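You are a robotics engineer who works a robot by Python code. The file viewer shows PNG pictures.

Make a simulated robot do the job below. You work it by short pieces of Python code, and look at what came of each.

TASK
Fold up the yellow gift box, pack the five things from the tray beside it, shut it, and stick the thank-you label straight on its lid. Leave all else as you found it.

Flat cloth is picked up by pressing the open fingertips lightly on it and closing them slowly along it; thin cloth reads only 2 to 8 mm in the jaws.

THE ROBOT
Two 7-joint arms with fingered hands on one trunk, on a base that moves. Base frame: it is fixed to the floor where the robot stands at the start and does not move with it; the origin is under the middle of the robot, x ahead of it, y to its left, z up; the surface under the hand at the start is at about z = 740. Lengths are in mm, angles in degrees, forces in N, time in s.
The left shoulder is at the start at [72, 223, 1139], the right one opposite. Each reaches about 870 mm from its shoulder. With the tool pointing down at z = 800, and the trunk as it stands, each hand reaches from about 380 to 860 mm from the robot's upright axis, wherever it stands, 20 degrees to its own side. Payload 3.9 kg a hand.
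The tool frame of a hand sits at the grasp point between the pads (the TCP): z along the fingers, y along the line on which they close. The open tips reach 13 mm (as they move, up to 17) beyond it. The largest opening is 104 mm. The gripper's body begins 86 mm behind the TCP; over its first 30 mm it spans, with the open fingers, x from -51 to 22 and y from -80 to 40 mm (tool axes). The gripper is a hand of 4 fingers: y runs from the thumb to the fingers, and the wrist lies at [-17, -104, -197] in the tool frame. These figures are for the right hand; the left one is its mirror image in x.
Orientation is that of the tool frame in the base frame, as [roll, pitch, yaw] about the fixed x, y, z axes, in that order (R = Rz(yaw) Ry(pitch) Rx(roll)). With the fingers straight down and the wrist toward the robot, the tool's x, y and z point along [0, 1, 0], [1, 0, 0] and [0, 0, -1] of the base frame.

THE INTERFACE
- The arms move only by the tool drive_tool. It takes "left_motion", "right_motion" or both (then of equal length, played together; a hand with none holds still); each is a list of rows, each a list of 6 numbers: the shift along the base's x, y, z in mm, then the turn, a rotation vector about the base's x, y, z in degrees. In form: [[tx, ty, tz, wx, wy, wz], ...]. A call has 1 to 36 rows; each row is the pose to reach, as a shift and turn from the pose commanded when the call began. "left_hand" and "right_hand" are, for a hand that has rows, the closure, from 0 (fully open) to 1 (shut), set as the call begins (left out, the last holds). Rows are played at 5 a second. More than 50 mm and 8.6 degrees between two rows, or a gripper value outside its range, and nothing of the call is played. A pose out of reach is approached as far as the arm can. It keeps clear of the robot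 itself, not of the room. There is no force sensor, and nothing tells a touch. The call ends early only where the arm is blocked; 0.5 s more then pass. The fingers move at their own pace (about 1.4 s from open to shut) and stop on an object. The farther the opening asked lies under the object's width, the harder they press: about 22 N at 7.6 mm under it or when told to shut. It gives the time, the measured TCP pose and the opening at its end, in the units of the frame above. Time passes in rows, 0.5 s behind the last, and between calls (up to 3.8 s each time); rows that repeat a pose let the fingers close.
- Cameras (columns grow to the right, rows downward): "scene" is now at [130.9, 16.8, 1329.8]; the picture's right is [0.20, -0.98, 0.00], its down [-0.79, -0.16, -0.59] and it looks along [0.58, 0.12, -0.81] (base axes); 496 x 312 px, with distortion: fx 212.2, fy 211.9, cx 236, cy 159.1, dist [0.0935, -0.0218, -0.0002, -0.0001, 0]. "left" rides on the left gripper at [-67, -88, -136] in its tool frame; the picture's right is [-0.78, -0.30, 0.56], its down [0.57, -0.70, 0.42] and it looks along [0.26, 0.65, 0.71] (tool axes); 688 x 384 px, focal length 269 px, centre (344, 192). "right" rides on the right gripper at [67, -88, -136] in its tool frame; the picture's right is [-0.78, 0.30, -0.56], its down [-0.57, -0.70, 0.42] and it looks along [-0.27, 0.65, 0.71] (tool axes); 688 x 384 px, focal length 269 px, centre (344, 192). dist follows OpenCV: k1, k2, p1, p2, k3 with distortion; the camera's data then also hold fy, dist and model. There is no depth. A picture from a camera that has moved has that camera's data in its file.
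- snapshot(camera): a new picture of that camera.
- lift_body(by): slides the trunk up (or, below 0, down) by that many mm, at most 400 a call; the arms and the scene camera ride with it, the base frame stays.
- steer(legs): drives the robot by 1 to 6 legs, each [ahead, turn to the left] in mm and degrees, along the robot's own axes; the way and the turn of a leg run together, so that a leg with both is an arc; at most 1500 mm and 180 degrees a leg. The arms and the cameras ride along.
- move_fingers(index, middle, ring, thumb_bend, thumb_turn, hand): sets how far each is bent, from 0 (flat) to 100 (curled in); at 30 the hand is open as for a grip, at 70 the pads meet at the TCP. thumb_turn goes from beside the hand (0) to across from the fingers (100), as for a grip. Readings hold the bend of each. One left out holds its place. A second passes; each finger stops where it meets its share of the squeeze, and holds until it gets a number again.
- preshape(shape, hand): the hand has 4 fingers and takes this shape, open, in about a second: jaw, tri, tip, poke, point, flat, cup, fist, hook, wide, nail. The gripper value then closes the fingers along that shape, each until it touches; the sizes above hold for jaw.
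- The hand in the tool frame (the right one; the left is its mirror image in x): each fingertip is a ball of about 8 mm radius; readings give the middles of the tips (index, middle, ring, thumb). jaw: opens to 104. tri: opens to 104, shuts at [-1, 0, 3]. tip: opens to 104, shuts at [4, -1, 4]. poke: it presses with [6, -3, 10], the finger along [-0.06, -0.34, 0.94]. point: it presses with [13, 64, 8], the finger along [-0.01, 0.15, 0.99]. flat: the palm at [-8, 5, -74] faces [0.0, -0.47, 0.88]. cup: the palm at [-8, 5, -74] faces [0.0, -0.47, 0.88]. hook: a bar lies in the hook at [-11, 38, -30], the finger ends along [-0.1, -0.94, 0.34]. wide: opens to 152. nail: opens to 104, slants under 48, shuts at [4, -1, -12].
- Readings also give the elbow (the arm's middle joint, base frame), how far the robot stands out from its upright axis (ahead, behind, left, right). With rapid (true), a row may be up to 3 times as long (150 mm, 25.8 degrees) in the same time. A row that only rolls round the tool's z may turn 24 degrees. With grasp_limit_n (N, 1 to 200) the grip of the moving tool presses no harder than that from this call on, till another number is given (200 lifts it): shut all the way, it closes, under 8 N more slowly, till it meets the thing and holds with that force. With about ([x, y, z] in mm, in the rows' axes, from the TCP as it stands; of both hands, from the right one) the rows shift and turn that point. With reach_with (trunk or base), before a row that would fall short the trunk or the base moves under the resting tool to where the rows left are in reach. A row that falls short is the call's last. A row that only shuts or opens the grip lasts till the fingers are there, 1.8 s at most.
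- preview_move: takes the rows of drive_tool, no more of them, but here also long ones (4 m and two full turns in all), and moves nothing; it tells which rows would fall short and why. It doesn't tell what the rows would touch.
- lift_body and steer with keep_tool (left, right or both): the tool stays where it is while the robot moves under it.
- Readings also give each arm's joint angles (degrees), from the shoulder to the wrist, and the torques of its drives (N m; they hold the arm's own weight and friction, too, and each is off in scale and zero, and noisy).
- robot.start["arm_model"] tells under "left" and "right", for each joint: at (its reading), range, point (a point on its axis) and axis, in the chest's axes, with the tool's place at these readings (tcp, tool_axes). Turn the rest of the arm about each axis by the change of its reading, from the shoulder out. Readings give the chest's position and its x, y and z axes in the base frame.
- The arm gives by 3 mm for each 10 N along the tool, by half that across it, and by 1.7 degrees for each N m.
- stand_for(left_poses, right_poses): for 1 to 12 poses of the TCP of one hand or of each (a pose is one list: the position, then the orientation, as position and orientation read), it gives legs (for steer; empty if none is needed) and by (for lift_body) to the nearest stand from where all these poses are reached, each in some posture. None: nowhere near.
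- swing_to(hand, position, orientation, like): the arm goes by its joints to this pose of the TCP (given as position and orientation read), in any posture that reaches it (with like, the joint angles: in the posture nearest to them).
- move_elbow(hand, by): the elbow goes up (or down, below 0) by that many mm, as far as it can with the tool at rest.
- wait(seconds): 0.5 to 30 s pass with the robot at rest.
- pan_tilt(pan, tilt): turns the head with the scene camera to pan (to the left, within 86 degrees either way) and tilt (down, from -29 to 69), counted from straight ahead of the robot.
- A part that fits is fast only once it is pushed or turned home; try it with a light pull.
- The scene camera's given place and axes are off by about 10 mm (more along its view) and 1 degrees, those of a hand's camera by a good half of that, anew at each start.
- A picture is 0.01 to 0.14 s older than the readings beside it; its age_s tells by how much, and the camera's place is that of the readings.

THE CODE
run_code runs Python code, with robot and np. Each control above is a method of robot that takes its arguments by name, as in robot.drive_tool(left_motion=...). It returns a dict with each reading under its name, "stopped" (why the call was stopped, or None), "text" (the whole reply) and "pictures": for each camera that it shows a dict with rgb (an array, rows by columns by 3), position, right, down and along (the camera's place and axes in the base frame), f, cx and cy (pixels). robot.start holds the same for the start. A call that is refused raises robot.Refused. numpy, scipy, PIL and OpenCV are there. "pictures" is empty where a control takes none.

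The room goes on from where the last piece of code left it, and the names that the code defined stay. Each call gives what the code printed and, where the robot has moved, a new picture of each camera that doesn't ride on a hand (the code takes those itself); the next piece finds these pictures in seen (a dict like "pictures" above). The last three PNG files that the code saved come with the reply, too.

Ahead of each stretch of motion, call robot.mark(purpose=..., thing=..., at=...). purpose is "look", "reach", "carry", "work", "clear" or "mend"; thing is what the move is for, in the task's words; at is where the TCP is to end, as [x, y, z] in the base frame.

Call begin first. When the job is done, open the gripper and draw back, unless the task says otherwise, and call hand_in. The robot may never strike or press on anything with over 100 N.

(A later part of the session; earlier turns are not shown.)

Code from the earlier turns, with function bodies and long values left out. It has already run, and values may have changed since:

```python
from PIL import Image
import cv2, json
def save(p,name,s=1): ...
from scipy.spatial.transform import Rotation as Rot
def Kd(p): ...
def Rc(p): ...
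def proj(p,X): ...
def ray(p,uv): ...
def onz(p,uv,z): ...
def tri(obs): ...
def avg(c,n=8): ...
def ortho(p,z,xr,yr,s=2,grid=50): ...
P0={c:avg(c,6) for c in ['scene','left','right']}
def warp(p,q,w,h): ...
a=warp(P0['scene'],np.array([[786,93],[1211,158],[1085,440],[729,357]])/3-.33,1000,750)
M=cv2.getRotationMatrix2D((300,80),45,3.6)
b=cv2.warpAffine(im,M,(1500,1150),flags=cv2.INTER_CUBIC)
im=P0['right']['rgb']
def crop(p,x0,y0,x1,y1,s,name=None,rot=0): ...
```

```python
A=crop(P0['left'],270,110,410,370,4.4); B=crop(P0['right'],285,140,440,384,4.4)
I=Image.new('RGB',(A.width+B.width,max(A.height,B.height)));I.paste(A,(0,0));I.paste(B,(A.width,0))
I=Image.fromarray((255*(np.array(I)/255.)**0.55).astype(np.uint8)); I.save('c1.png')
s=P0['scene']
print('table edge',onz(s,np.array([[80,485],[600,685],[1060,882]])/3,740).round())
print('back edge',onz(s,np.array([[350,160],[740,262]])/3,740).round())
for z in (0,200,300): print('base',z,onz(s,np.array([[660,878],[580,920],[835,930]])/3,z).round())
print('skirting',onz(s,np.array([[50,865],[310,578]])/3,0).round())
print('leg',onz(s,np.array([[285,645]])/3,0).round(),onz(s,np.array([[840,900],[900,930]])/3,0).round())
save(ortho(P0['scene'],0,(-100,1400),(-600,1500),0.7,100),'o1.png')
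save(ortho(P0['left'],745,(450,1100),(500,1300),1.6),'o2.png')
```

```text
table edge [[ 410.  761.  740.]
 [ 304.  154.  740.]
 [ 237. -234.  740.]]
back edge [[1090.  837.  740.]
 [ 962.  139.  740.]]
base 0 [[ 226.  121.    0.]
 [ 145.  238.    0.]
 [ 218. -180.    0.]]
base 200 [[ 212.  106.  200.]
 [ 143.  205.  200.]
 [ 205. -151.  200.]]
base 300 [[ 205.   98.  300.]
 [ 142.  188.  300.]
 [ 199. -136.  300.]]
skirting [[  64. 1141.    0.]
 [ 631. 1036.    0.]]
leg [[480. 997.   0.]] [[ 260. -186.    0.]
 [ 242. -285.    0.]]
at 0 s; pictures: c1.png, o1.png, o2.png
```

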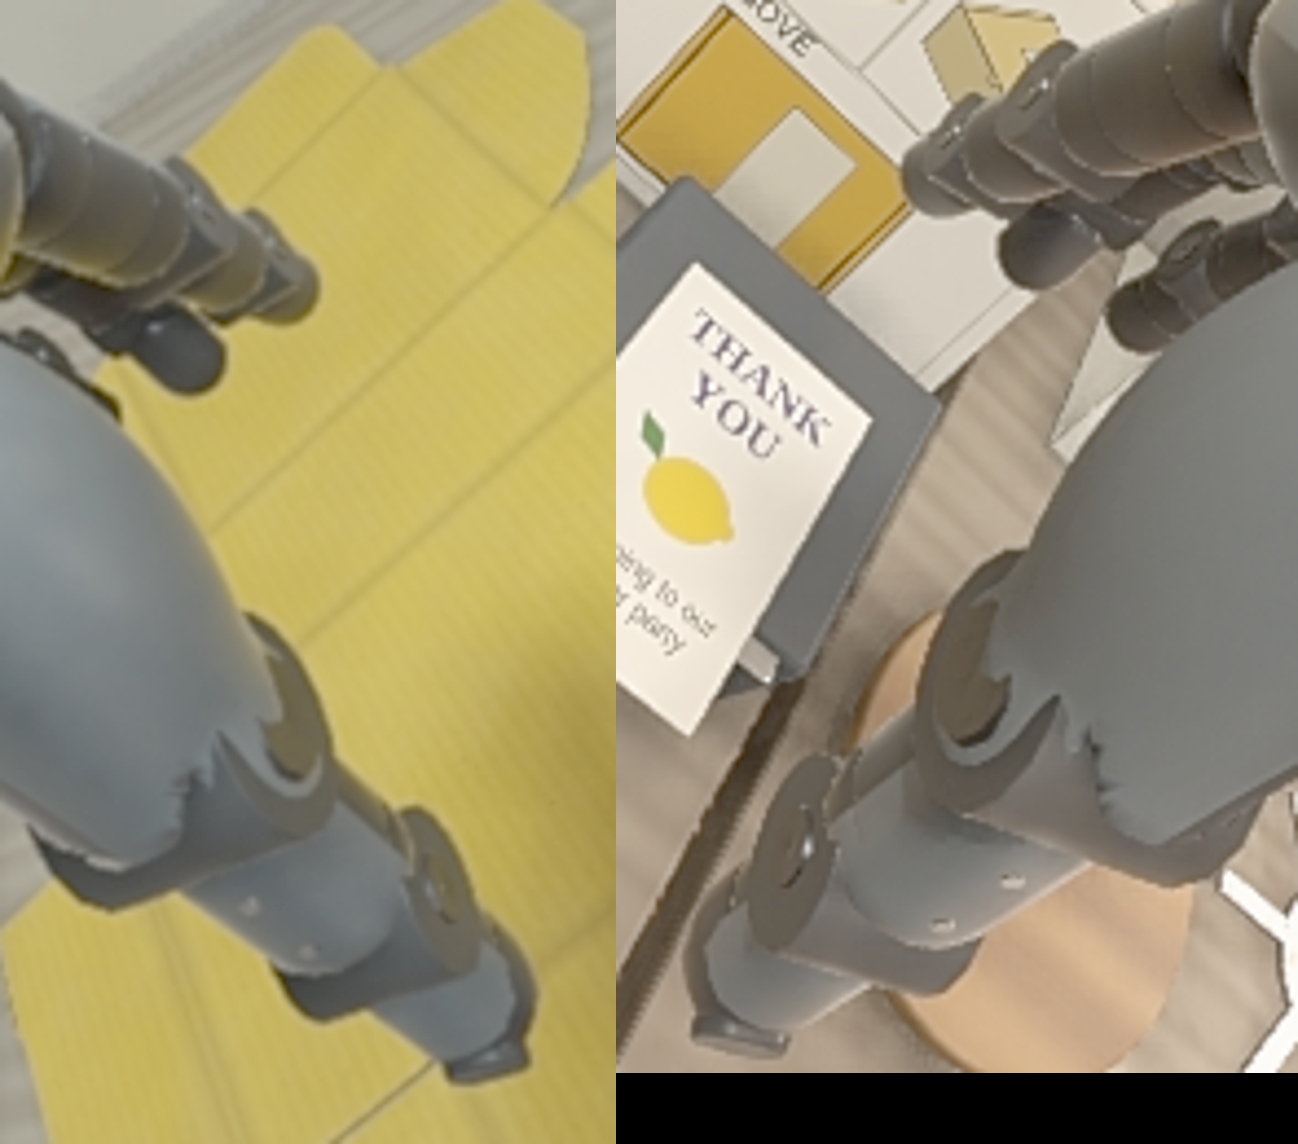

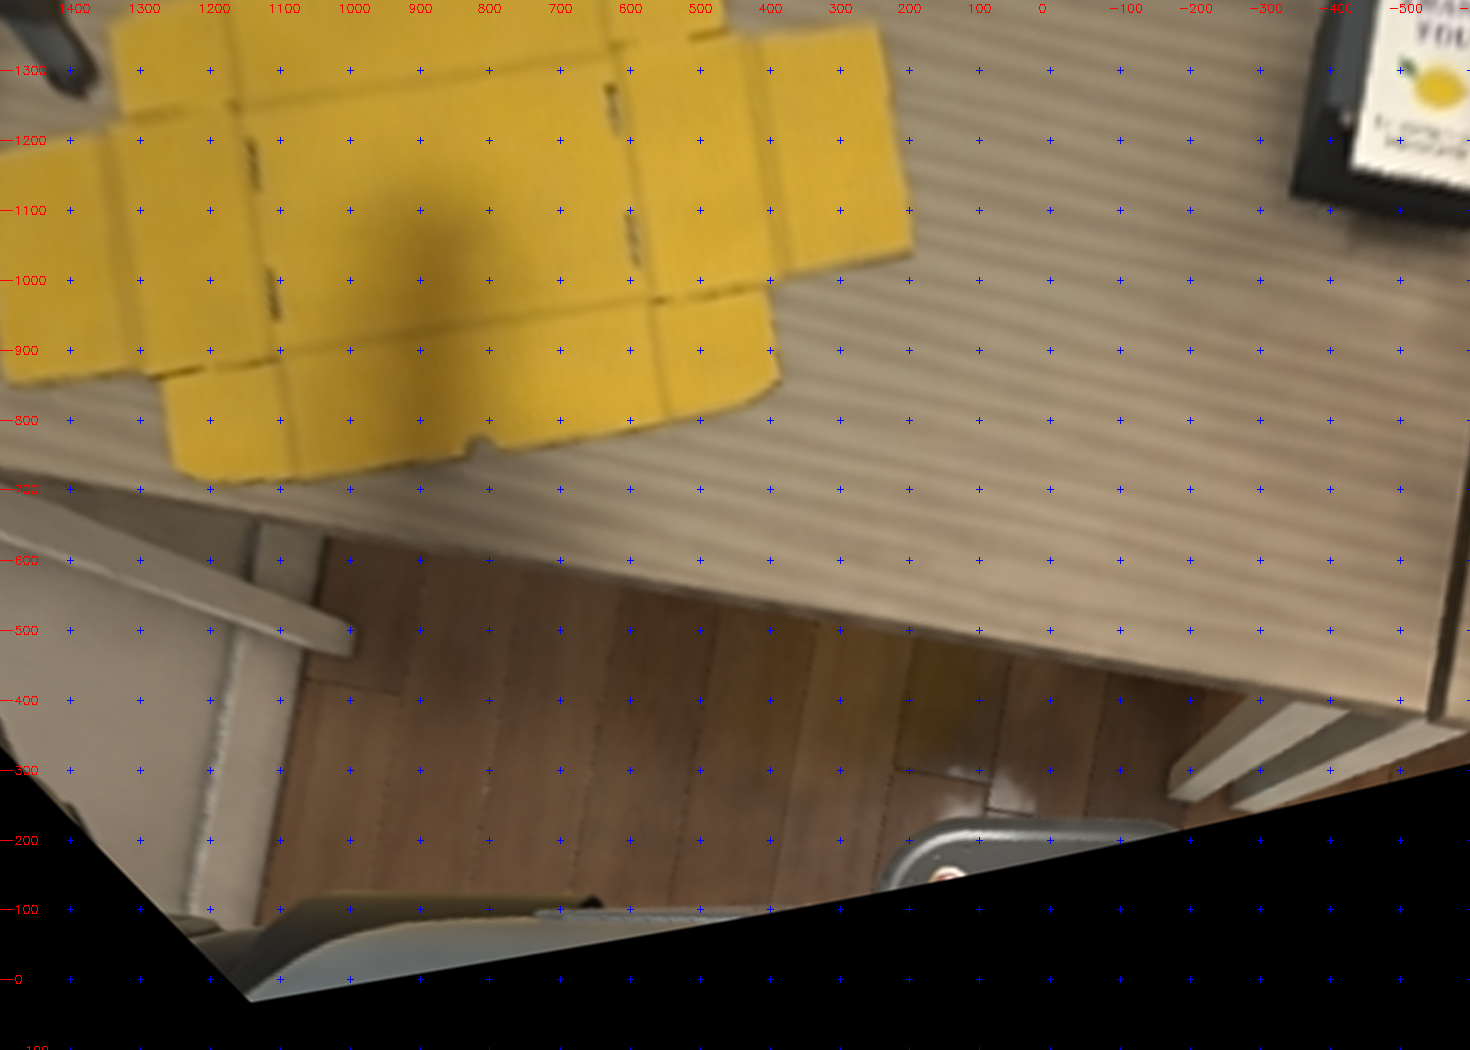

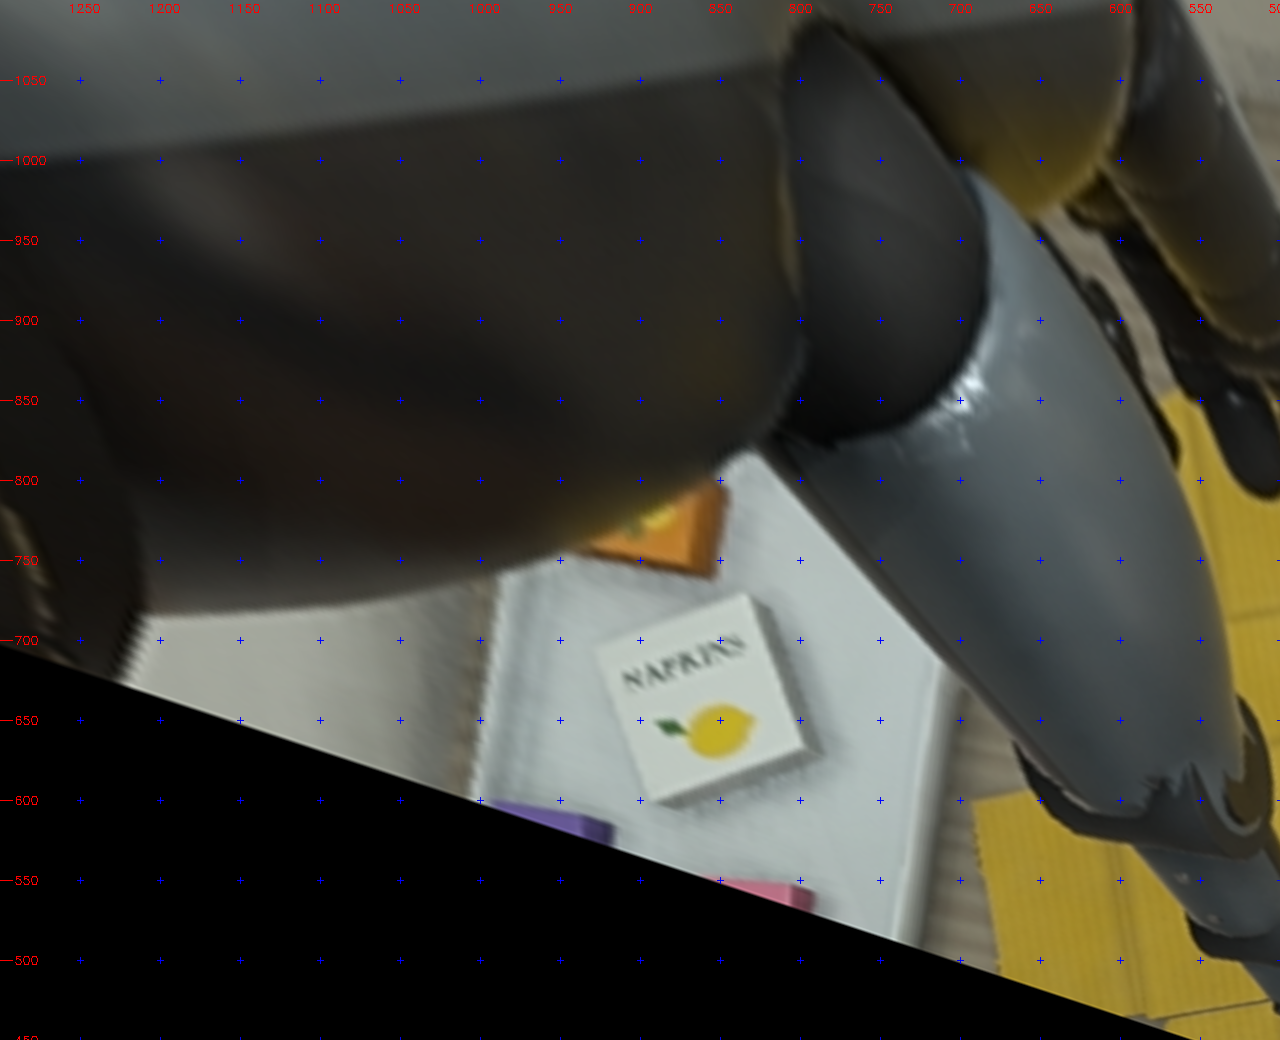

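```python
robot.mark(purpose='look',thing='floor and tray to the left',at=[481,366,1005])
r=robot.pan_tilt(pan=62,tilt=55)
print(r['text'][-400:])
P1=avg('scene',4)
save(P1,'s.png',3)
```

```text
.1, 126.7, 4.1, -113.9, 21.4]
right_joint torques: [13.02, 0.22, 1.09, 4.42, -0.64, 0.83, -0.1]
right_elbow: [230.8, -251.9, 895.0]
trunk travel left (down, up): [-591.0, 349.0]
robot x, y, heading: [-1.0, 2.7, -0.1]
stands out: [606.0, 235.0, 528.0, 314.0]
chest position: [0.0, -0.1, 1137.5]
chest axes: [[1.0, 0.0, -0.0001], [0.0, 1.0, -0.0001], [0.0001, 0.0001, 1.0]]
head pan, tilt: [61.9, 55.0]
at 2 s; pictures: scene, s.png
```

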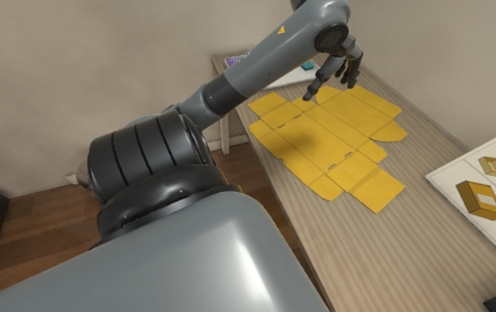

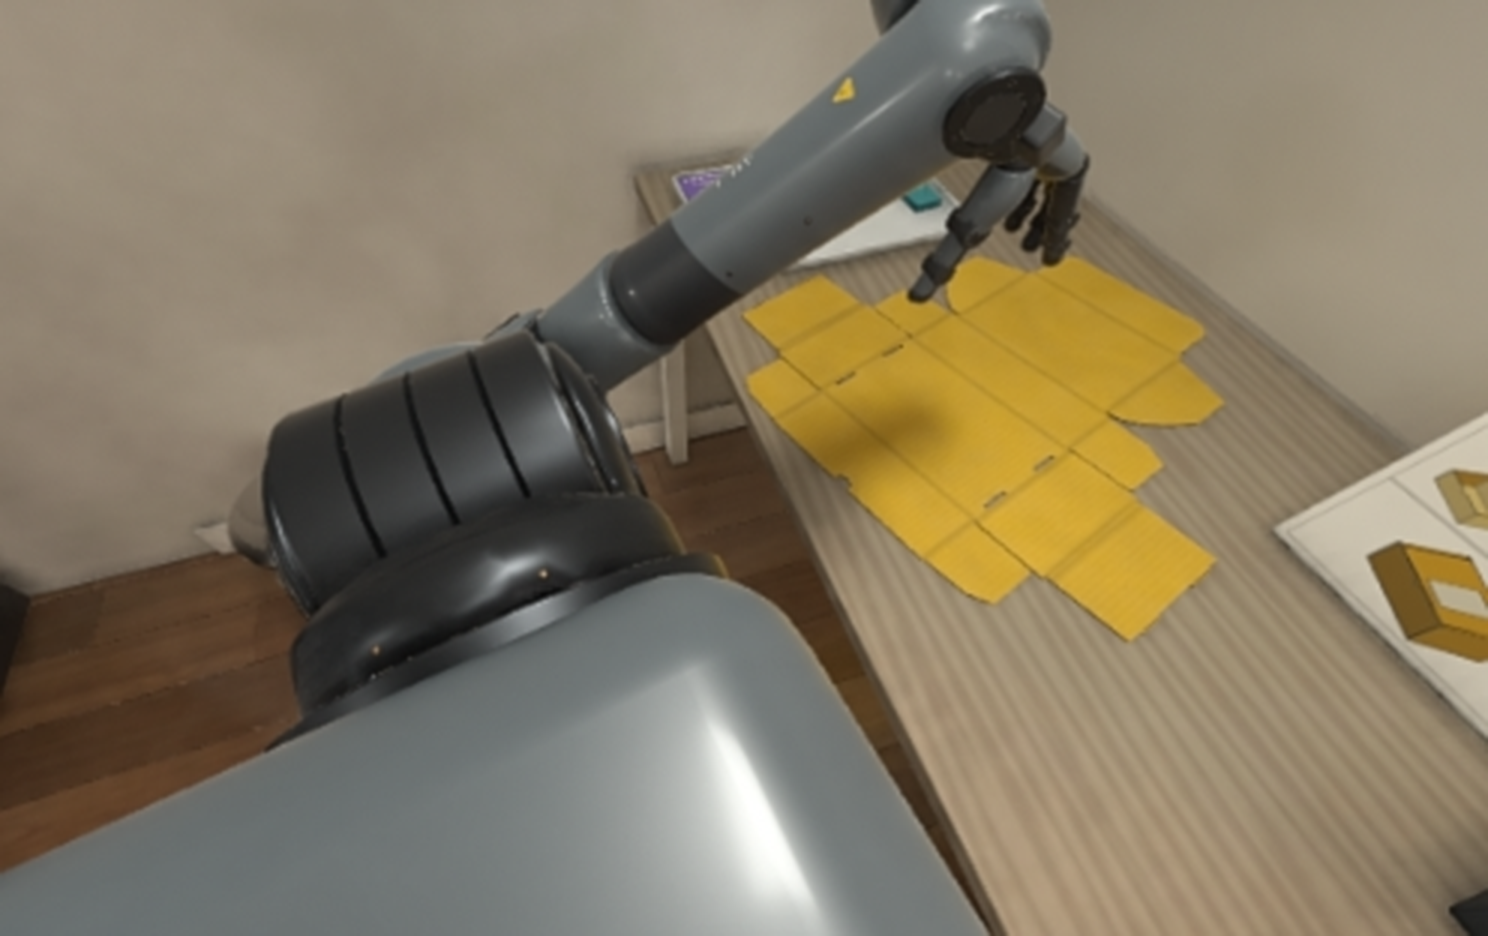

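```python
from scipy.optimize import least_squares
AM=robot.start['arm_model']
def fk(h,q,pts=False):
    m=AM[h]; R=np.eye(3); t=np.zeros(3); out=[]
    for i in range(7):
        a=np.array(m['axis'][i]);a=a/np.linalg.norm(a);p=np.array(m['point'][i])
        out.append(R@p+t)
        Ri=Rot.from_rotvec(a*np.radians(q[i]-m['at'][i])).as_matrix()
        t=t+R@(p-Ri@p); R=R@Ri
    T=np.array(m['tool_axes']).T
    return (R@np.array(m['tcp'])+t,R@T,out) if pts else (R@np.array(m['tcp'])+t,R@T)
def ik(h,p,R,q0=None,margin=3):
    m=AM[h]; rg=np.array(m['range']); lo=rg[:,0]+margin; hi=rg[:,1]-margin
    q0=np.clip(np.array(m['at'] if q0 is None else q0,float),lo+.1,hi-.1)
    def f(q):
        P,Q=fk(h,q)
        return np.r_[P-p,Rot.from_matrix(Q@R.T).as_rotvec()*300,(q-q0)*0.02]
    s=least_squares(f,q0,bounds=(lo,hi),max_nfev=60)
    return s.x,np.linalg.norm(s.fun[:6])
RD=np.array([[0,1,0],[1,0,0],[0,0,-1.]])  # columns tool x,y,z
def Rz(a): return Rot.from_euler('z',a,degrees=True).as_matrix()
def Rx(a): return Rot.from_euler('x',a,degrees=True).as_matrix()
def Ry(a): return Rot.from_euler('y',a,degrees=True).as_matrix()
def ori(yaw=0,tilt=0,roll=0):
    # tilt>0: fingers swing forward (wrist lowers); roll about heading axis; yaw about z
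    return Rz(yaw)@Rx(roll)@Ry(-tilt)@RD
tests={'front':(-160,-50,745,0,0),'front t25':(-160,-50,745,10,25),'front up':(-20,-50,800,10,0),'bear':(130,-200,750,90,25),'bwall':(60,-100,820,90,25),'bwall0':(90,-100,820,90,0),
'side':(0,-290,745,90,0),'side25':(0,-290,750,90,25),'side up':(0,-130,900,90,0),'side in':(0,-110,780,90,0),'side in-20':(0,-110,780,90,-20),'lidtop':(60,-50,1030,20,40),'lidtop2':(40,-50,1000,0,0),'high':(0,-200,950,60,0)}
for D in (450,500):
  for cz in (1137,1200,1280):
    o=[]
    for k,(dx,y,z,yaw,tl) in tests.items():
        q,e=ik('right',np.array([D+dx,y,z-cz]),ori(yaw,tl)); o.append(f"{k}:{e:.0f}({q[3]:.0f},{q[5]:.0f})")
    print(D,cz,' '.join(o))
```

```text
450 1137 front:0(134,-80) front t25:0(127,-61) front up:0(128,-86) bear:0(64,-106) bwall:0(101,-106) bwall0:0(99,-105) side:0(105,-112) side25:0(91,-112) side up:0(126,-112) side in:0(116,-103) side in-20:0(115,-107) lidtop:0(141,-67) lidtop2:13(121,-112) high:0(136,-112)
450 1200 front:0(123,-70) front t25:0(115,-61) front up:0(120,-75) bear:0(46,-99) bwall:0(93,-98) bwall0:0(93,-98) side:0(97,-103) side25:0(79,-112) side up:0(121,-112) side in:0(109,-95) side in-20:0(109,-97) lidtop:0(137,-53) lidtop2:0(125,-111) high:0(133,-112)
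450 1280 front:0(108,-58) front t25:0(97,-55) front up:0(108,-61) bear:21(21,-83) bwall:0(79,-96) bwall0:0(81,-88) side:0(82,-92) side25:0(58,-105) side up:0(114,-102) side in:0(97,-84) side in-20:0(97,-85) lidtop:0(129,-37) lidtop2:0(121,-98) high:0(127,-99)
500 1137 front:0(130,-81) front t25:0(125,-55) front up:0(120,-85) bear:0(34,-98) bwall:0(88,-104) bwall0:0(84,-102) side:0(94,-109) side25:0(78,-112) side up:0(114,-112) side in:0(105,-103) side in-20:0(104,-105) lidtop:0(133,-64) lidtop2:0(121,-112) high:0(125,-112)
500 1200 front:0(120,-70) front t25:0(113,-52) front up:0(113,-74) bear:18(21,-87) bwall:0(79,-99) bwall0:0(78,-95) side:0(85,-101) side25:0(65,-108) side up:0(110,-111) side in:0(98,-95) side in-20:0(98,-96) lidtop:0(129,-52) lidtop2:0(116,-107) high:0(122,-110)
500 1280 front:0(105,-57) front t25:0(95,-47) front up:0(101,-61) bear:52(21,-79) bwall:0(63,-93) bwall0:0(65,-85) side:0(69,-90) side25:0(31,-98) side up:0(103,-101) side in:0(85,-85) side in-20:0(86,-85) lidtop:0(121,-38) lidtop2:0(112,-95) high:0(117,-98)
at 2 s; pictures: none, as the robot has not moved
```

```python
S={}
def upd(r):
    global S
    S={k:v for k,v in r.items() if k not in('pictures','text')}
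    return r
def show(r,keys=None):
    upd(r)
    print('t',r.get('time_s'),'stopped',r.get('stopped'))
    for h in ('left','right'):
        print(h,r[h+'_position'],r[h+'_orientation'],'w',r[h+'_width'],r[h+'_shape'],'q',r[h+'_joint angles'])
robot.mark(purpose='reach',thing='yellow gift box',at=[530,760,1085])
r=robot.lift_body(by=80)
r=robot.steer(legs=[[0,70.7],[345,0],[0,-61.7]]); show(r); print(r['text'])
r=robot.pan_tilt(pan=0,tilt=55); upd(r)
P2={c:avg(c,4) for c in ['scene','left','right']}
for c in P2: save(P2[c],c+'.png',3 if c=='scene' else 2)
```

```text
t 11.3 stopped None
left [535.0, 750.8, 1086.1] [180.0, -0.1, 98.4] w 103.7 jaw q [6.4, 50.1, 17.0, 133.8, 51.3, -100.0, 25.0]
right [661.7, 223.9, 1062.1] [-180.0, 0.1, 98.5] w 103.5 jaw q [26.2, 9.5, -11.1, 126.8, 4.1, -114.0, 21.6]
time_s: 11.3
left_position: [535.0, 750.8, 1086.1]
left_orientation: [180.0, -0.1, 98.4]
left_width: 103.7
left_shape: jaw
left_bend: [30.0, 30.0, 30.0, 30.0, 98.0]
left_fingertips: [[-12.1, 59.6, 2.7], [11.3, 59.7, 4.4], [34.6, 60.8, 0.0], [0.1, -60.4, 1.2]]
left_joint angles: [6.4, 50.1, 17.0, 133.8, 51.3, -100.0, 25.0]
left_joint torques: [7.93, 9.74, 6.72, 3.71, -0.71, 0.61, -0.1]
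left_elbow: [172.7, 784.2, 1044.0]
right_position: [661.7, 223.9, 1062.1]
right_orientation: [-180.0, 0.1, 98.5]
right_width: 103.5
right_shape: jaw
right_bend: [30.0, 30.0, 30.0, 30.0, 98.0]
right_fingertips: [[12.4, 58.5, 2.9], [-10.9, 60.5, 4.0], [-35.3, 60.5, 0.4], [-0.9, -60.1, 1.3]]
right_joint angles: [26.2, 9.5, -11.1, 126.8, 4.1, -114.0, 21.6]
right_joint torques: [13.54, 0.46, 1.15, 4.48, -0.69, 0.81, -0.15]
right_elbow: [379.2, 104.9, 972.4]
trunk travel left (down, up): [-671.0, 269.0]
robot x, y, heading: [111.6, 318.2, 8.6]
stands out: [605.0, 242.0, 529.0, 313.0]
chest position: [112.8, 319.6, 1217.9]
chest axes: [[0.9889, 0.1483, 0.0], [-0.1483, 0.9889, -0.0005], [0.0, 0.0005, 1.0]]
head pan, tilt: [61.9, 55.0]
at 13 s; pictures: scene, scene.png, left.png, right.png
```

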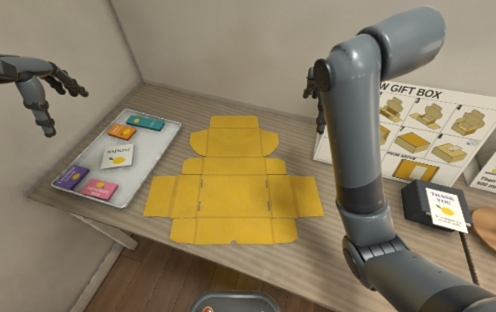

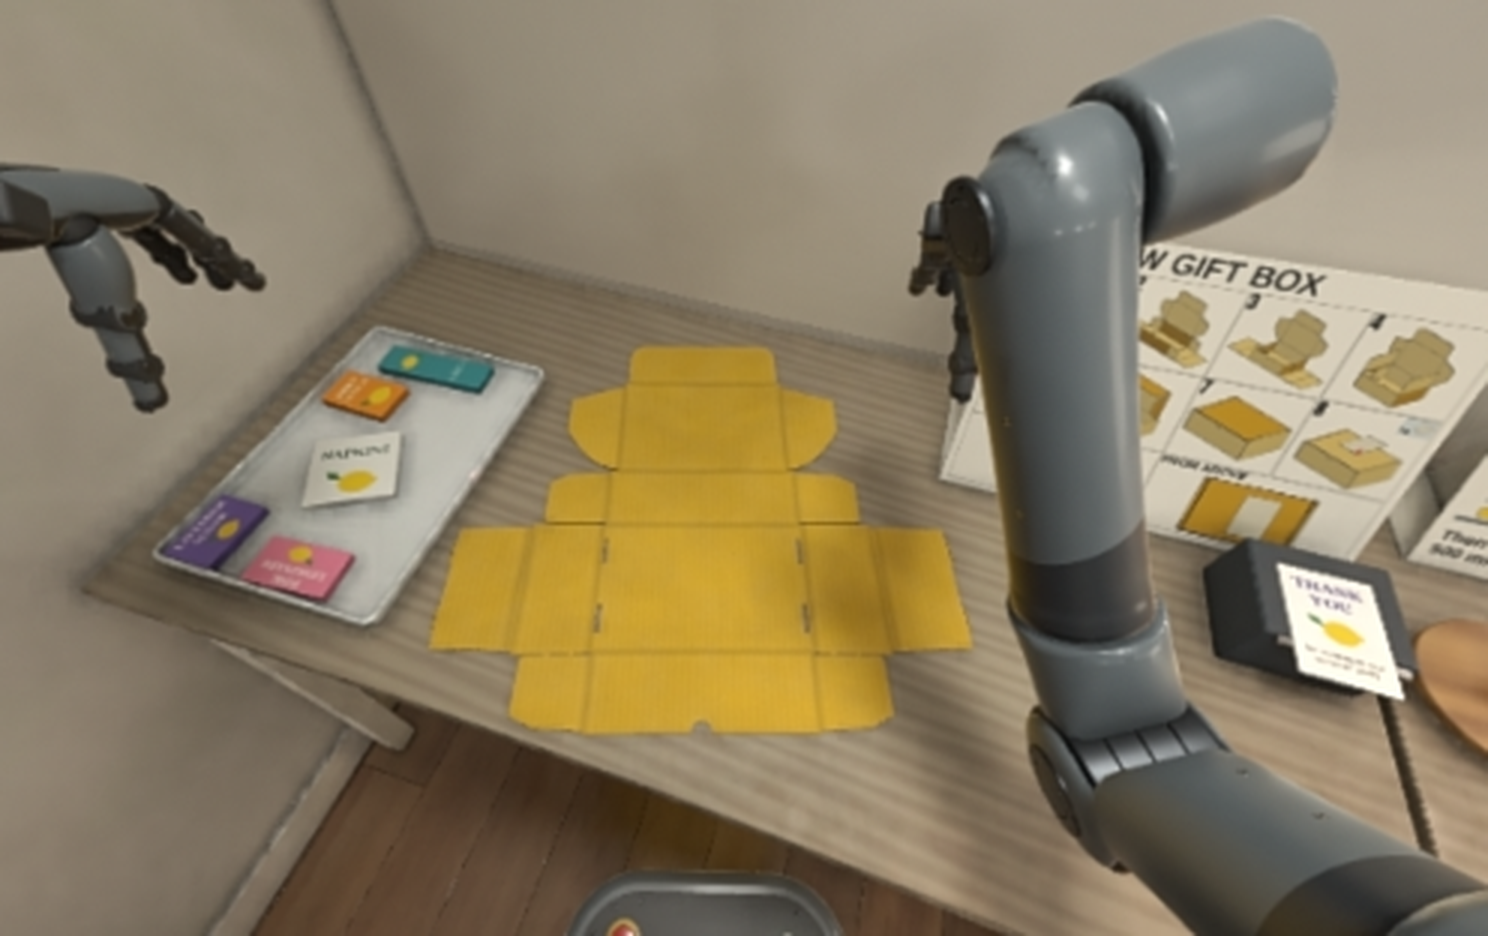

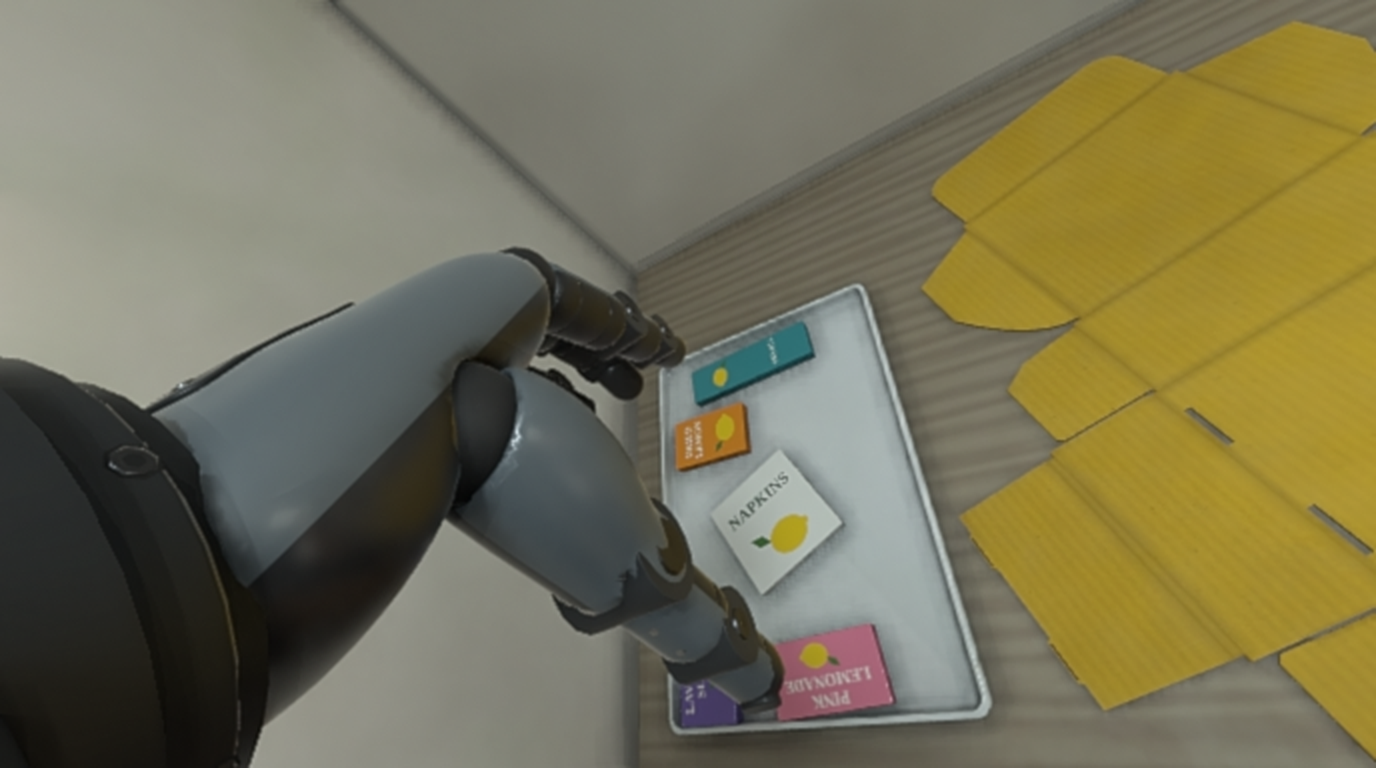

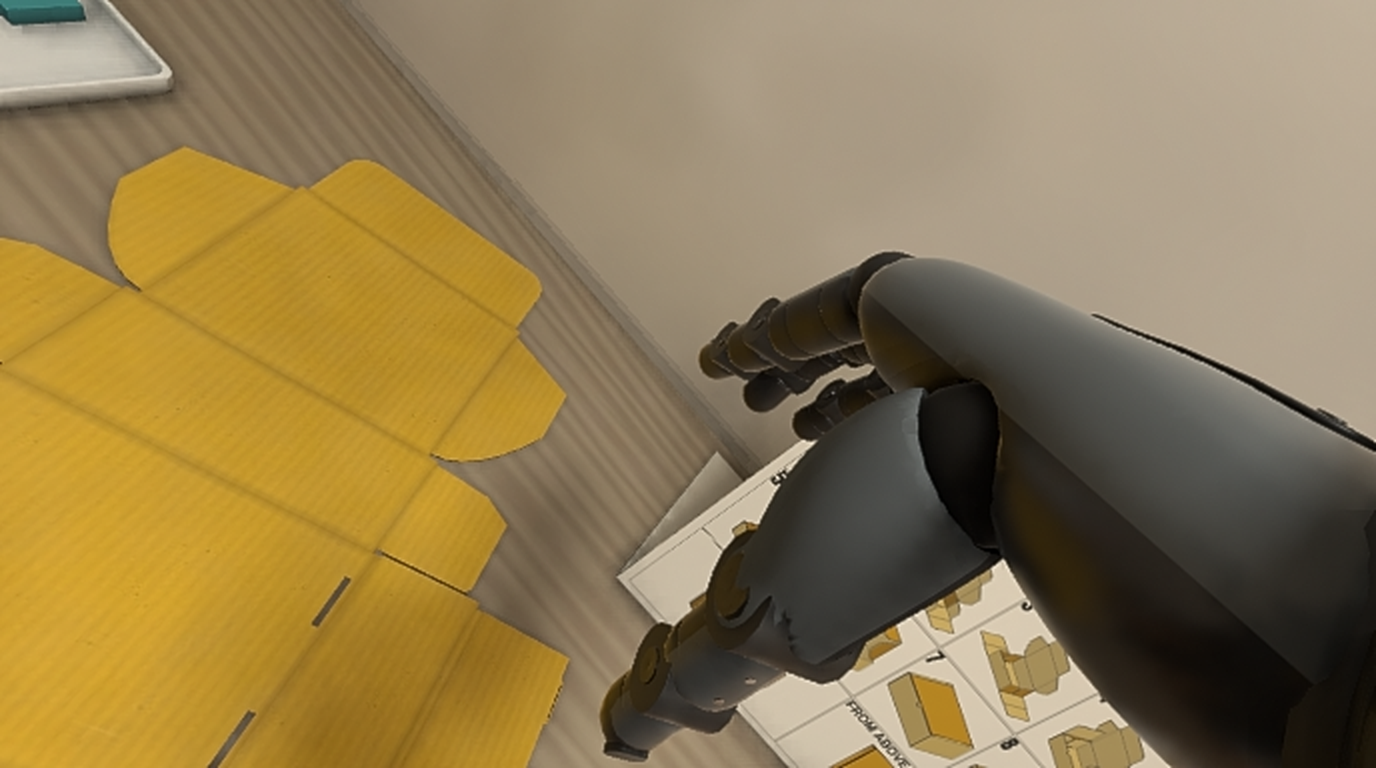

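```python
def ortho(p,z,xr,yr,s=2,grid=50,F=None):
    xs=xr[1]-(np.arange(int((xr[1]-xr[0])*s))+.5)/s; ys=yr[1]-(np.arange(int((yr[1]-yr[0])*s))+.5)/s
    Y,X=np.meshgrid(ys,xs)
    W=np.stack([X.ravel(),Y.ravel(),np.full(X.size,z)],1)
    if F is not None: W=F(W)
    uv=proj(p,W).astype(np.float32)-0.5
    im=cv2.remap(p['rgb'],uv[:,0].reshape(X.shape),uv[:,1].reshape(X.shape),cv2.INTER_CUBIC)
    if grid:
        for x in range(int(np.ceil(xr[0]/grid))*grid,int(xr[1]),grid):
            r=int((xr[1]-x)*s); cv2.putText(im,str(x),(2,r+4),0,0.4,(255,0,0),1)
            for y in range(int(np.ceil(yr[0]/grid))*grid,int(yr[1]),grid):
                c=int((yr[1]-y)*s); cv2.drawMarker(im,(c,r),(0,0,255),cv2.MARKER_CROSS,6,1)
        for y in range(int(np.ceil(yr[0]/grid))*grid,int(yr[1]),grid):
            c=int((yr[1]-y)*s); cv2.putText(im,str(y),(c-12,12),0,0.4,(255,0,0),1)
    return im
BO=np.array([573.,399.,740.]); PSI=9.0
def W(p): return np.asarray(p,float)@Rz(PSI).T+BO
def B(p): return (np.asarray(p,float)-BO)@Rz(PSI)
save(ortho(P2['scene'],3,(-200,420),(-320,320),1.7,F=W),'o1.png')
save(ortho(P2['left'],3,(-200,420),(-320,320),1.7,F=W),'o2.png')
save(ortho(P2['right'],3,(-200,420),(-320,320),1.7,F=W),'o3.png')
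```

```text
at 13 s; pictures: o1.png, o2.png, o3.png
```

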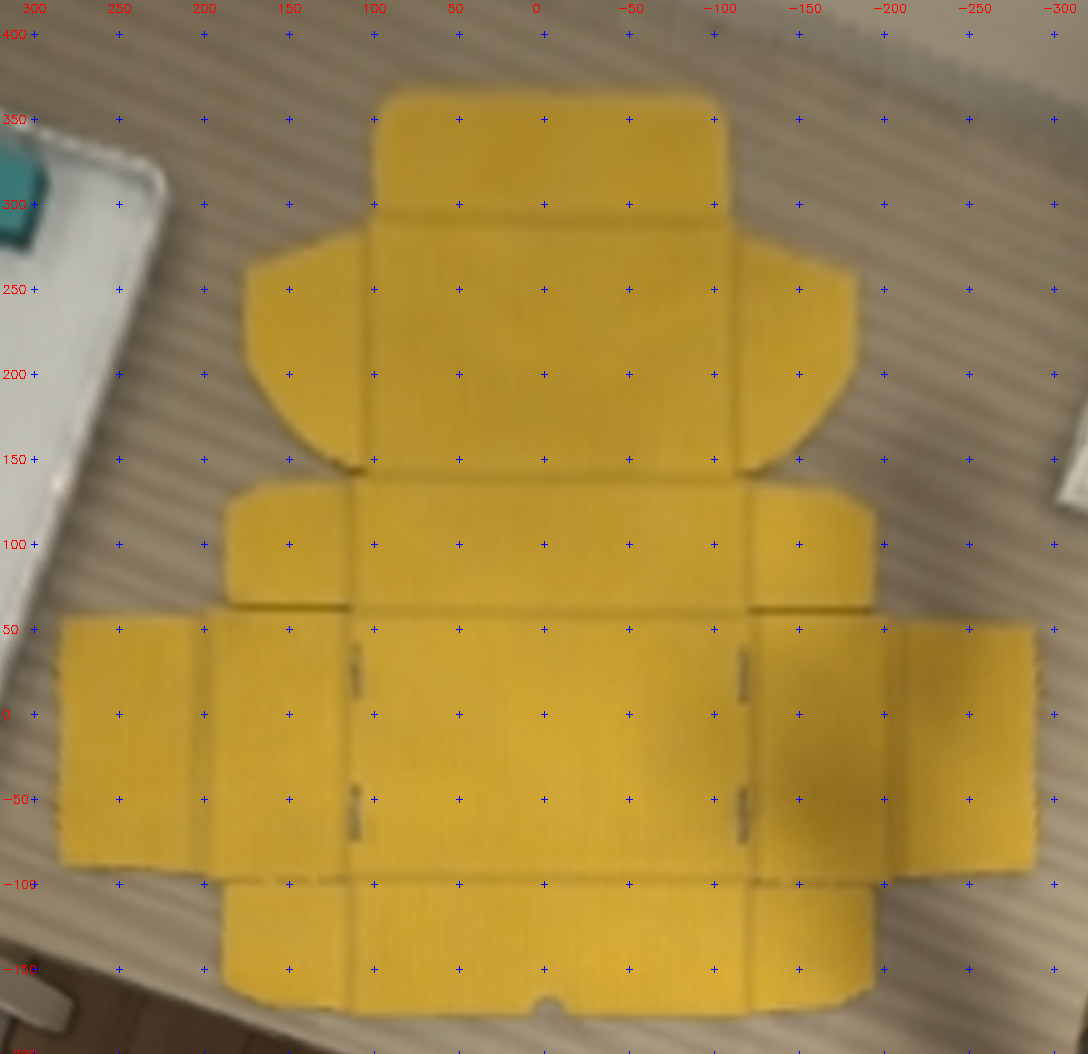

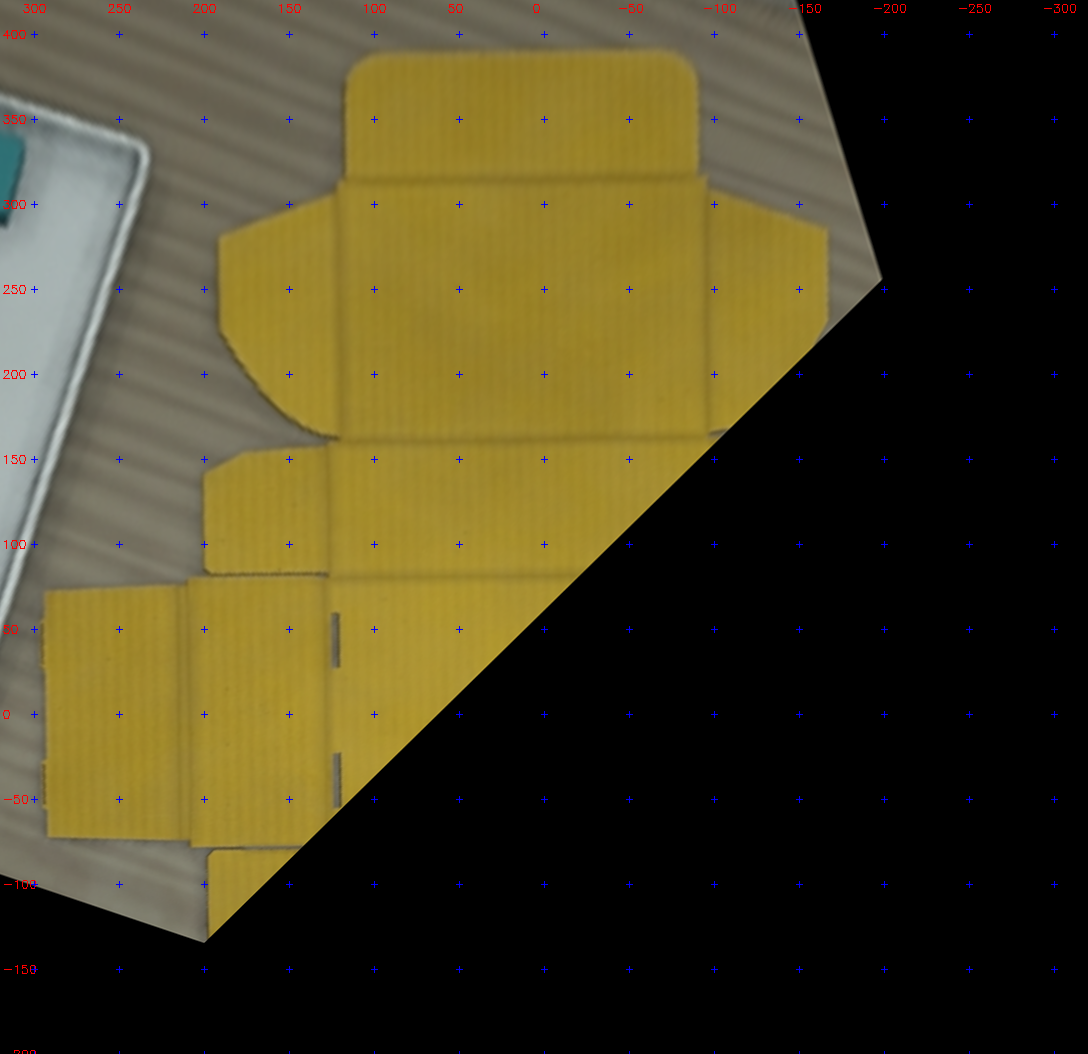

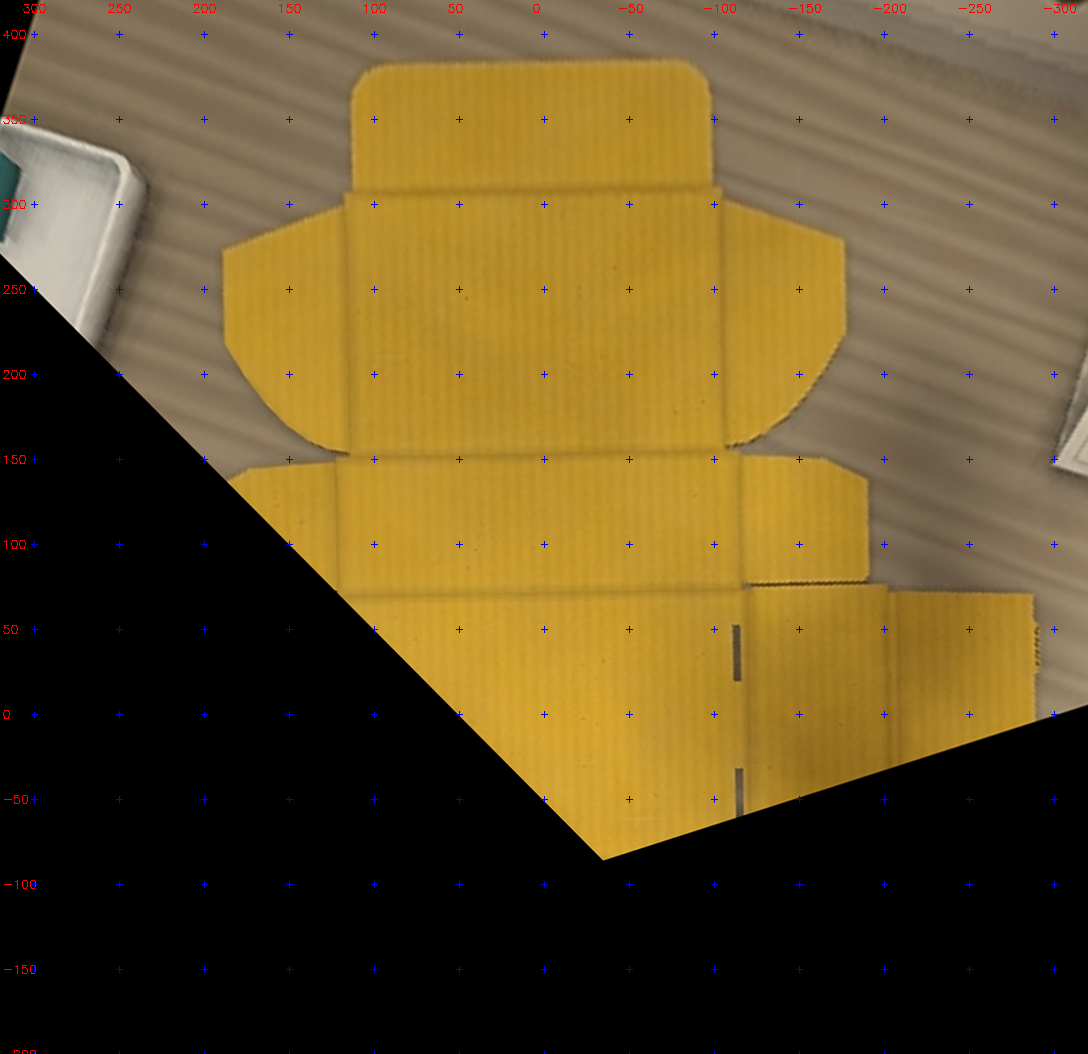

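```python
def sym(half): return half+[(a,-l) for a,l in half[::-1]]
dustc=[(226,179),(205,166),(188,152),(174,137),(164,122),(160,108.5)]
tuckc=[(367+20*np.sin(t),84+20*np.cos(t)) for t in np.radians([0,22,45,68,90])]
half=[(-148,0),(-151,7),(-158,10),(-158,118),(-156,118),(-153,168),(-141,191),(-84,191),(-81,188),(-81,119),(-79,119),(-79,201),(-75.5,201),(-73,286),(-55,286),(-53,289),(-28,289),(-26,286),(26,286),(28,289),(53,289),(55,286),(73,286),(75.5,201),(79,201),(79,119),(81,119),(81,188),(84,191),(141,191),(153,168),(156,118),(158,118),(158,108.5)]+dustc[::-1]+[(281,179),(305,108.5),(312,108.5),(312,104)]+tuckc
OUT=np.array(sym(half))
def template(xr,yr,s):
    k=4; im=np.zeros((int((xr[1]-xr[0])*s)*k,int((yr[1]-yr[0])*s)*k),np.uint8)
    def px(P): P=np.array(P,float); return np.stack([(yr[1]-P[:,1])*s*k-.5,(xr[1]-P[:,0])*s*k-.5],1).round().astype(np.int32)
    cv2.fillPoly(im,[px(OUT)],255)
    for sa in(1,-1):
        for sl in (1,-1): cv2.fillPoly(im,[px([(25*sa,111.5*sl),(57*sa,111.5*sl),(57*sa,116.5*sl),(25*sa,116.5*sl)])],0)
    return cv2.resize(im,None,fx=1/k,fy=1/k,interpolation=cv2.INTER_AREA).astype(np.float32)/255
def yel(im):
    im=im.astype(np.float32); return np.clip(((im[...,0]+im[...,1])/2-im[...,2]-25)/85,0,1)
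FE={}
for n,(a,l) in dict(slf=(-41,114),slb=(41,114),rof=(-73,286),rob=(73,286),ef=(-145,183),eb=(145,183),d1=(281,179),tk=(380,98),tn=(308,108),nf=(-80,196),nb=(80,196),v=(160,125)).items():
    FE[n+'L']=(a,l); FE[n+'R']=(a,-l)
FE['notch']=(-152,0)
def match(p,a,l,off=(0,0),R=24,h=20,s=2):
    T=template((a-h,a+h),(l-h,l+h),s)
    xr=(a+off[0]-h-R,a+off[0]+h+R); yr=(l+off[1]-h-R,l+off[1]+h+R)
    im=ortho(p,3,xr,yr,s,0,W); Y=yel(im)
    T=cv2.GaussianBlur(T,(0,0),1.5)
    m=cv2.matchTemplate(Y,T,cv2.TM_CCOEFF_NORMED); i,j=np.unravel_index(np.argmax(m),m.shape)
    if not(0<i<m.shape[0]-1 and 0<j<m.shape[1]-1): return None
    if (im[i:i+T.shape[0],j:j+T.shape[1]].sum(2)<60).mean()>0.0: return None
    di=(m[i-1,j]-m[i+1,j])/(2*(m[i-1,j]-2*m[i,j]+m[i+1,j])); dj=(m[i,j-1]-m[i,j+1])/(2*(m[i,j-1]-2*m[i,j]+m[i,j+1]))
    q=np.array([xr[1]-h-(i+di)/s,yr[1]-h-(j+dj)/s,3])
    return proj(p,W(q))[0],m[i,j],q
views=[('scene',P0['scene'],0),('left',P0['left'],0),('right',P0['right'],0),('scene',P1,0),('scene',P2['scene'],1),('left',P2['left'],1),('right',P2['right'],1)]
OBS=[]
for vi,(c,p,g) in enumerate(views):
    o=[]
    for n,(a,l) in FE.items():
        m=match(p,a,l,off=(-12,-3) if c=='scene' else (0,3),R=16)
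        if m and m[1]>(0.7 if n[:2]=='sl' else 0.9):
            OBS.append((vi,n,m[0])); o.append(f"{n}({m[2][0]-a:.0f},{m[2][1]-l:.0f})")
    print(vi,c,' '.join(o))
```

```text
0 scene slfL(-13,-7) slfR(-14,-9) slbL(-12,-8) slbR(-13,-10) rofL(-10,-4) rofR(-16,-10) robL(-10,-6) robR(-16,-10) efL(-11,-4) efR(-15,-9) ebL(-12,-8) ebR(-16,-10) d1L(-14,-8) d1R(-18,-11) tkL(-17,-11) tkR(-20,-10) tnL(-14,-11) tnR(-19,-12) nfL(-12,-5) nfR(-17,-10) nbL(-11,-7) nbR(-15,-11) vL(-13,-8) notch(-13,-6)
1 left slfR(2,2) slbR(3,3) rofR(5,3) robL(-2,0) robR(4,4) efR(4,2) ebR(3,4) d1R(3,5) tkR(3,6) tnR(4,6) nfR(3,2) nbR(4,4) vR(3,3) notch(3,-0)
2 right robR(-4,3)
3 scene slfL(-14,-19) slfR(-14,-18) slbR(-15,-18) rofR(-14,-17) robR(-15,-17) efL(-12,-18) efR(-13,-17) ebR(-17,-18) nfL(-13,-19) nfR(-14,-17) nbR(-15,-19) notch(-11,-16)
4 scene slfL(-18,-3) slfR(-19,-3) slbL(-17,-3) slbR(-19,-4) rofL(-17,-1) rofR(-20,-3) robL(-16,-2) robR(-21,-3) efL(-18,-1) efR(-20,-2) ebL(-18,-4) ebR(-21,-3) d1L(-19,-3) d1R(-23,-5) tkL(-21,-5) tkR(-24,-3) tnL(-19,-5) tnR(-22,-5) nfL(-18,-2) nfR(-20,-3) nbL(-17,-3) nbR(-21,-3) vL(-19,-3) vR(-20,-6) notch(-19,-3)
5 left slbL(2,9) rofL(1,6) robL(-1,7) ebL(-0,9) d1L(-0,12) tkL(0,12) tkR(2,14) tnL(1,13) tnR(4,14) nfL(1,6) nbL(1,9) vL(1,13)
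6 right slbR(-5,0) robR(-2,-2) ebR(-3,1) d1L(-8,10) d1R(-2,2) tkL(-5,9) tkR(-3,6) tnL(-5,9) tnR(-1,5) nbR(-3,-0) vL(-8,9) vR(-3,-0)
at 13 s; pictures: none, as the robot has not moved
```

```python
CAL={c:np.zeros(6) for c in('scene','left','right')}
def cor(p,c,x=None,extra=None):
    x=CAL[c] if x is None else x
    q=dict(p); R=Rc(p)
    U,_,V=np.linalg.svd(R); R=U@V
    q['position']=np.array(p['position'])+x[:3]@R
    R2=Rot.from_rotvec(np.radians(x[3:6])).as_matrix().T@R
    if extra is not None:
        q['position']=q['position']+extra[:3]; R2=R2@Rot.from_rotvec(np.radians(extra[3:6])).as_matrix().T
    q['right'],q['down'],q['along']=R2
    return q
def Rof(r,h): return Rot.from_euler('xyz',r[h+'_orientation'],degrees=True).as_matrix()
def tips(r,h): return np.array(r[h+'_fingertips'])@Rof(r,h).T+np.array(r[h+'_position'])
TIPOBS=[]  # (view index, 3D point, uv, sigma)
def BA(verbose=True):
    names=sorted({n for _,n,_ in OBS}); ni={n:i for i,n in enumerate(names)}
    cams=['scene','left','right']; nv=len(views)
    X0=np.array([W([*FE[n],3]) for n in names])
    def un(x): return x[:18].reshape(3,6),x[18:18+6*nv].reshape(nv,6),x[18+6*nv:21+6*nv],x[21+6*nv],x[22+6*nv:].reshape(-1,3)
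    byv=[[(ni[n],uv) for v,n,uv in OBS if v==vi] for vi in range(nv)]
    def f(x):
        cal,ev,g,zt,X=un(x); X=X+X0; res=[]
        for vi,(c,p,gr) in enumerate(views):
            e=ev[vi].copy()
            if gr==0:
                e[:2]+=g[:2]+np.radians(g[2])*np.array([-p['position'][1],p['position'][0]]); e[5]+=g[2]
            q=cor(p,c,cal[cams.index(c)],e)
            if byv[vi]:
                res.append(((proj(q,X[[i for i,_ in byv[vi]]])-np.array([u for _,u in byv[vi]]))/(0.3 if c=='scene' else 0.5)).ravel())
            q=cor(p,c,cal[cams.index(c)])
            for v,P_,uv,sg in TIPOBS:
                if v==vi: res.append((proj(q,P_)[0]-uv)/sg)
        res.append((cal/np.array([[7,7,10,.8,.8,.8],[4,4,5,.5,.5,.5],[4,4,5,.5,.5,.5]])).ravel())
        res.append((ev/np.array([.6,.6,.6,.1,.1,.1])).ravel()); res.append(g/np.array([2,2,.15])); res.append([zt/6])
        res.append(np.array([(X[i,2]-743-zt)/(0.5 if n[:2]=='sl' else 3) for i,n in enumerate(names)]))
        return np.concatenate(res)
    s=least_squares(f,np.zeros(22+6*nv+3*len(names)),loss='soft_l1')
    cal,ev,g,zt,X=un(s.x); X=X+X0
    cov=np.linalg.inv(s.jac.T@s.jac)
    for i,c in enumerate(cams): CAL[c]=cal[i]
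    if verbose:
        print('cal',cal.round(2),'g',g.round(2),'zt',round(zt,1),'+-',cov[21+6*nv,21+6*nv]**.5,'rms',np.sqrt(np.mean(s.fun**2)))
        for n in names: print(n,FE[n],(B(X[ni[n]])-[*FE[n],0]).round(1))
    return dict(zip(names,X))
XB=BA()
def overlay(p,c,pts,s=2,rad=8,col=(255,0,0),im=None):
    q=cor(p,c)
    if im is None: im=np.array(Image.fromarray(p['rgb']).resize((int(p['rgb'].shape[1]*s),int(p['rgb'].shape[0]*s)),Image.BICUBIC))
    for X in np.reshape(pts,(-1,3)):
        uv=proj(q,X)[0]*s; d=np.dot(X-q['position'],q['along'])
        if uv[0]>-500: cv2.circle(im,(int(uv[0]),int(uv[1])),max(2,int(rad*q['f']/d*s)),col,1,cv2.LINE_AA)
    return im
a=overlay(P2['left'],'left',tips(S,'left'),4)[450:1500,1100:1700]; b=overlay(P2['right'],'right',tips(S,'right'),4)[486:1536,1150:1750]
save(np.hstack([a,b]),'c1.png')
save(overlay(P2['scene'],'scene',np.r_[tips(S,'left'),tips(S,'right')],5)[100:900,0:1800],'c2.png')
```

```text
cal [[ -6.83  -3.01   2.83   0.62   0.04  -0.93]
 [ -0.69  -0.37 -10.32  -0.18   0.4    0.09]
 [ -2.01   0.06   4.24  -0.09   0.27   0.26]] g [0.05 0.08 0.03] zt -0.4 +- 4.074437368766883 rms 0.3187707297236654
d1L (281, 179) [-5.2  6.   2.5]
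d1R (281, -179) [-2.1  1.   3.7]
ebL (145, 183) [-6.7  3.2  3.1]
ebR (145, -183) [-2.2  0.7  3.1]
efL (-145, 183) [-8.1  0.8  2.5]
efR (-145, -183) [-4.3 -2.3  1.8]
nbL (80, 196) [-6.4  2.8  2.4]
nbR (80, -196) [-1.2 -0.5  1.7]
nfL (-80, 196) [-8.8  1.3  3. ]
nfR (-80, -196) [-4.  -2.1  1.2]
notch (-152, 0) [-6.5 -0.5  3.6]
robL (73, 286) [-8.2  2.9  3.1]
robR (73, -286) [-1.8 -0.8  3.5]
rofL (-73, 286) [-8.5  1.9  2.3]
rofR (-73, -286) [-2.4 -2.7  2.2]
slbL (41, 114) [-5.8  2.   2.6]
slbR (41, -114) [-2.8  0.1  2.6]
slfL (-41, 114) [-7.5  1.2  2.5]
slfR (-41, -114) [-4.3 -0.5  2.6]
tkL (380, 98) [-4.1  5.2  2.6]
tkR (380, -98) [-2.5  4.1  3. ]
tnL (308, 108) [-3.1  5.1  2.3]
tnR (308, -108) [-0.4  2.6  1.9]
vL (160, 125) [-5.   5.6  2.1]
vR (160, -125) [-1.7 -1.   2.2]
at 13 s; pictures: c1.png, c2.png
```

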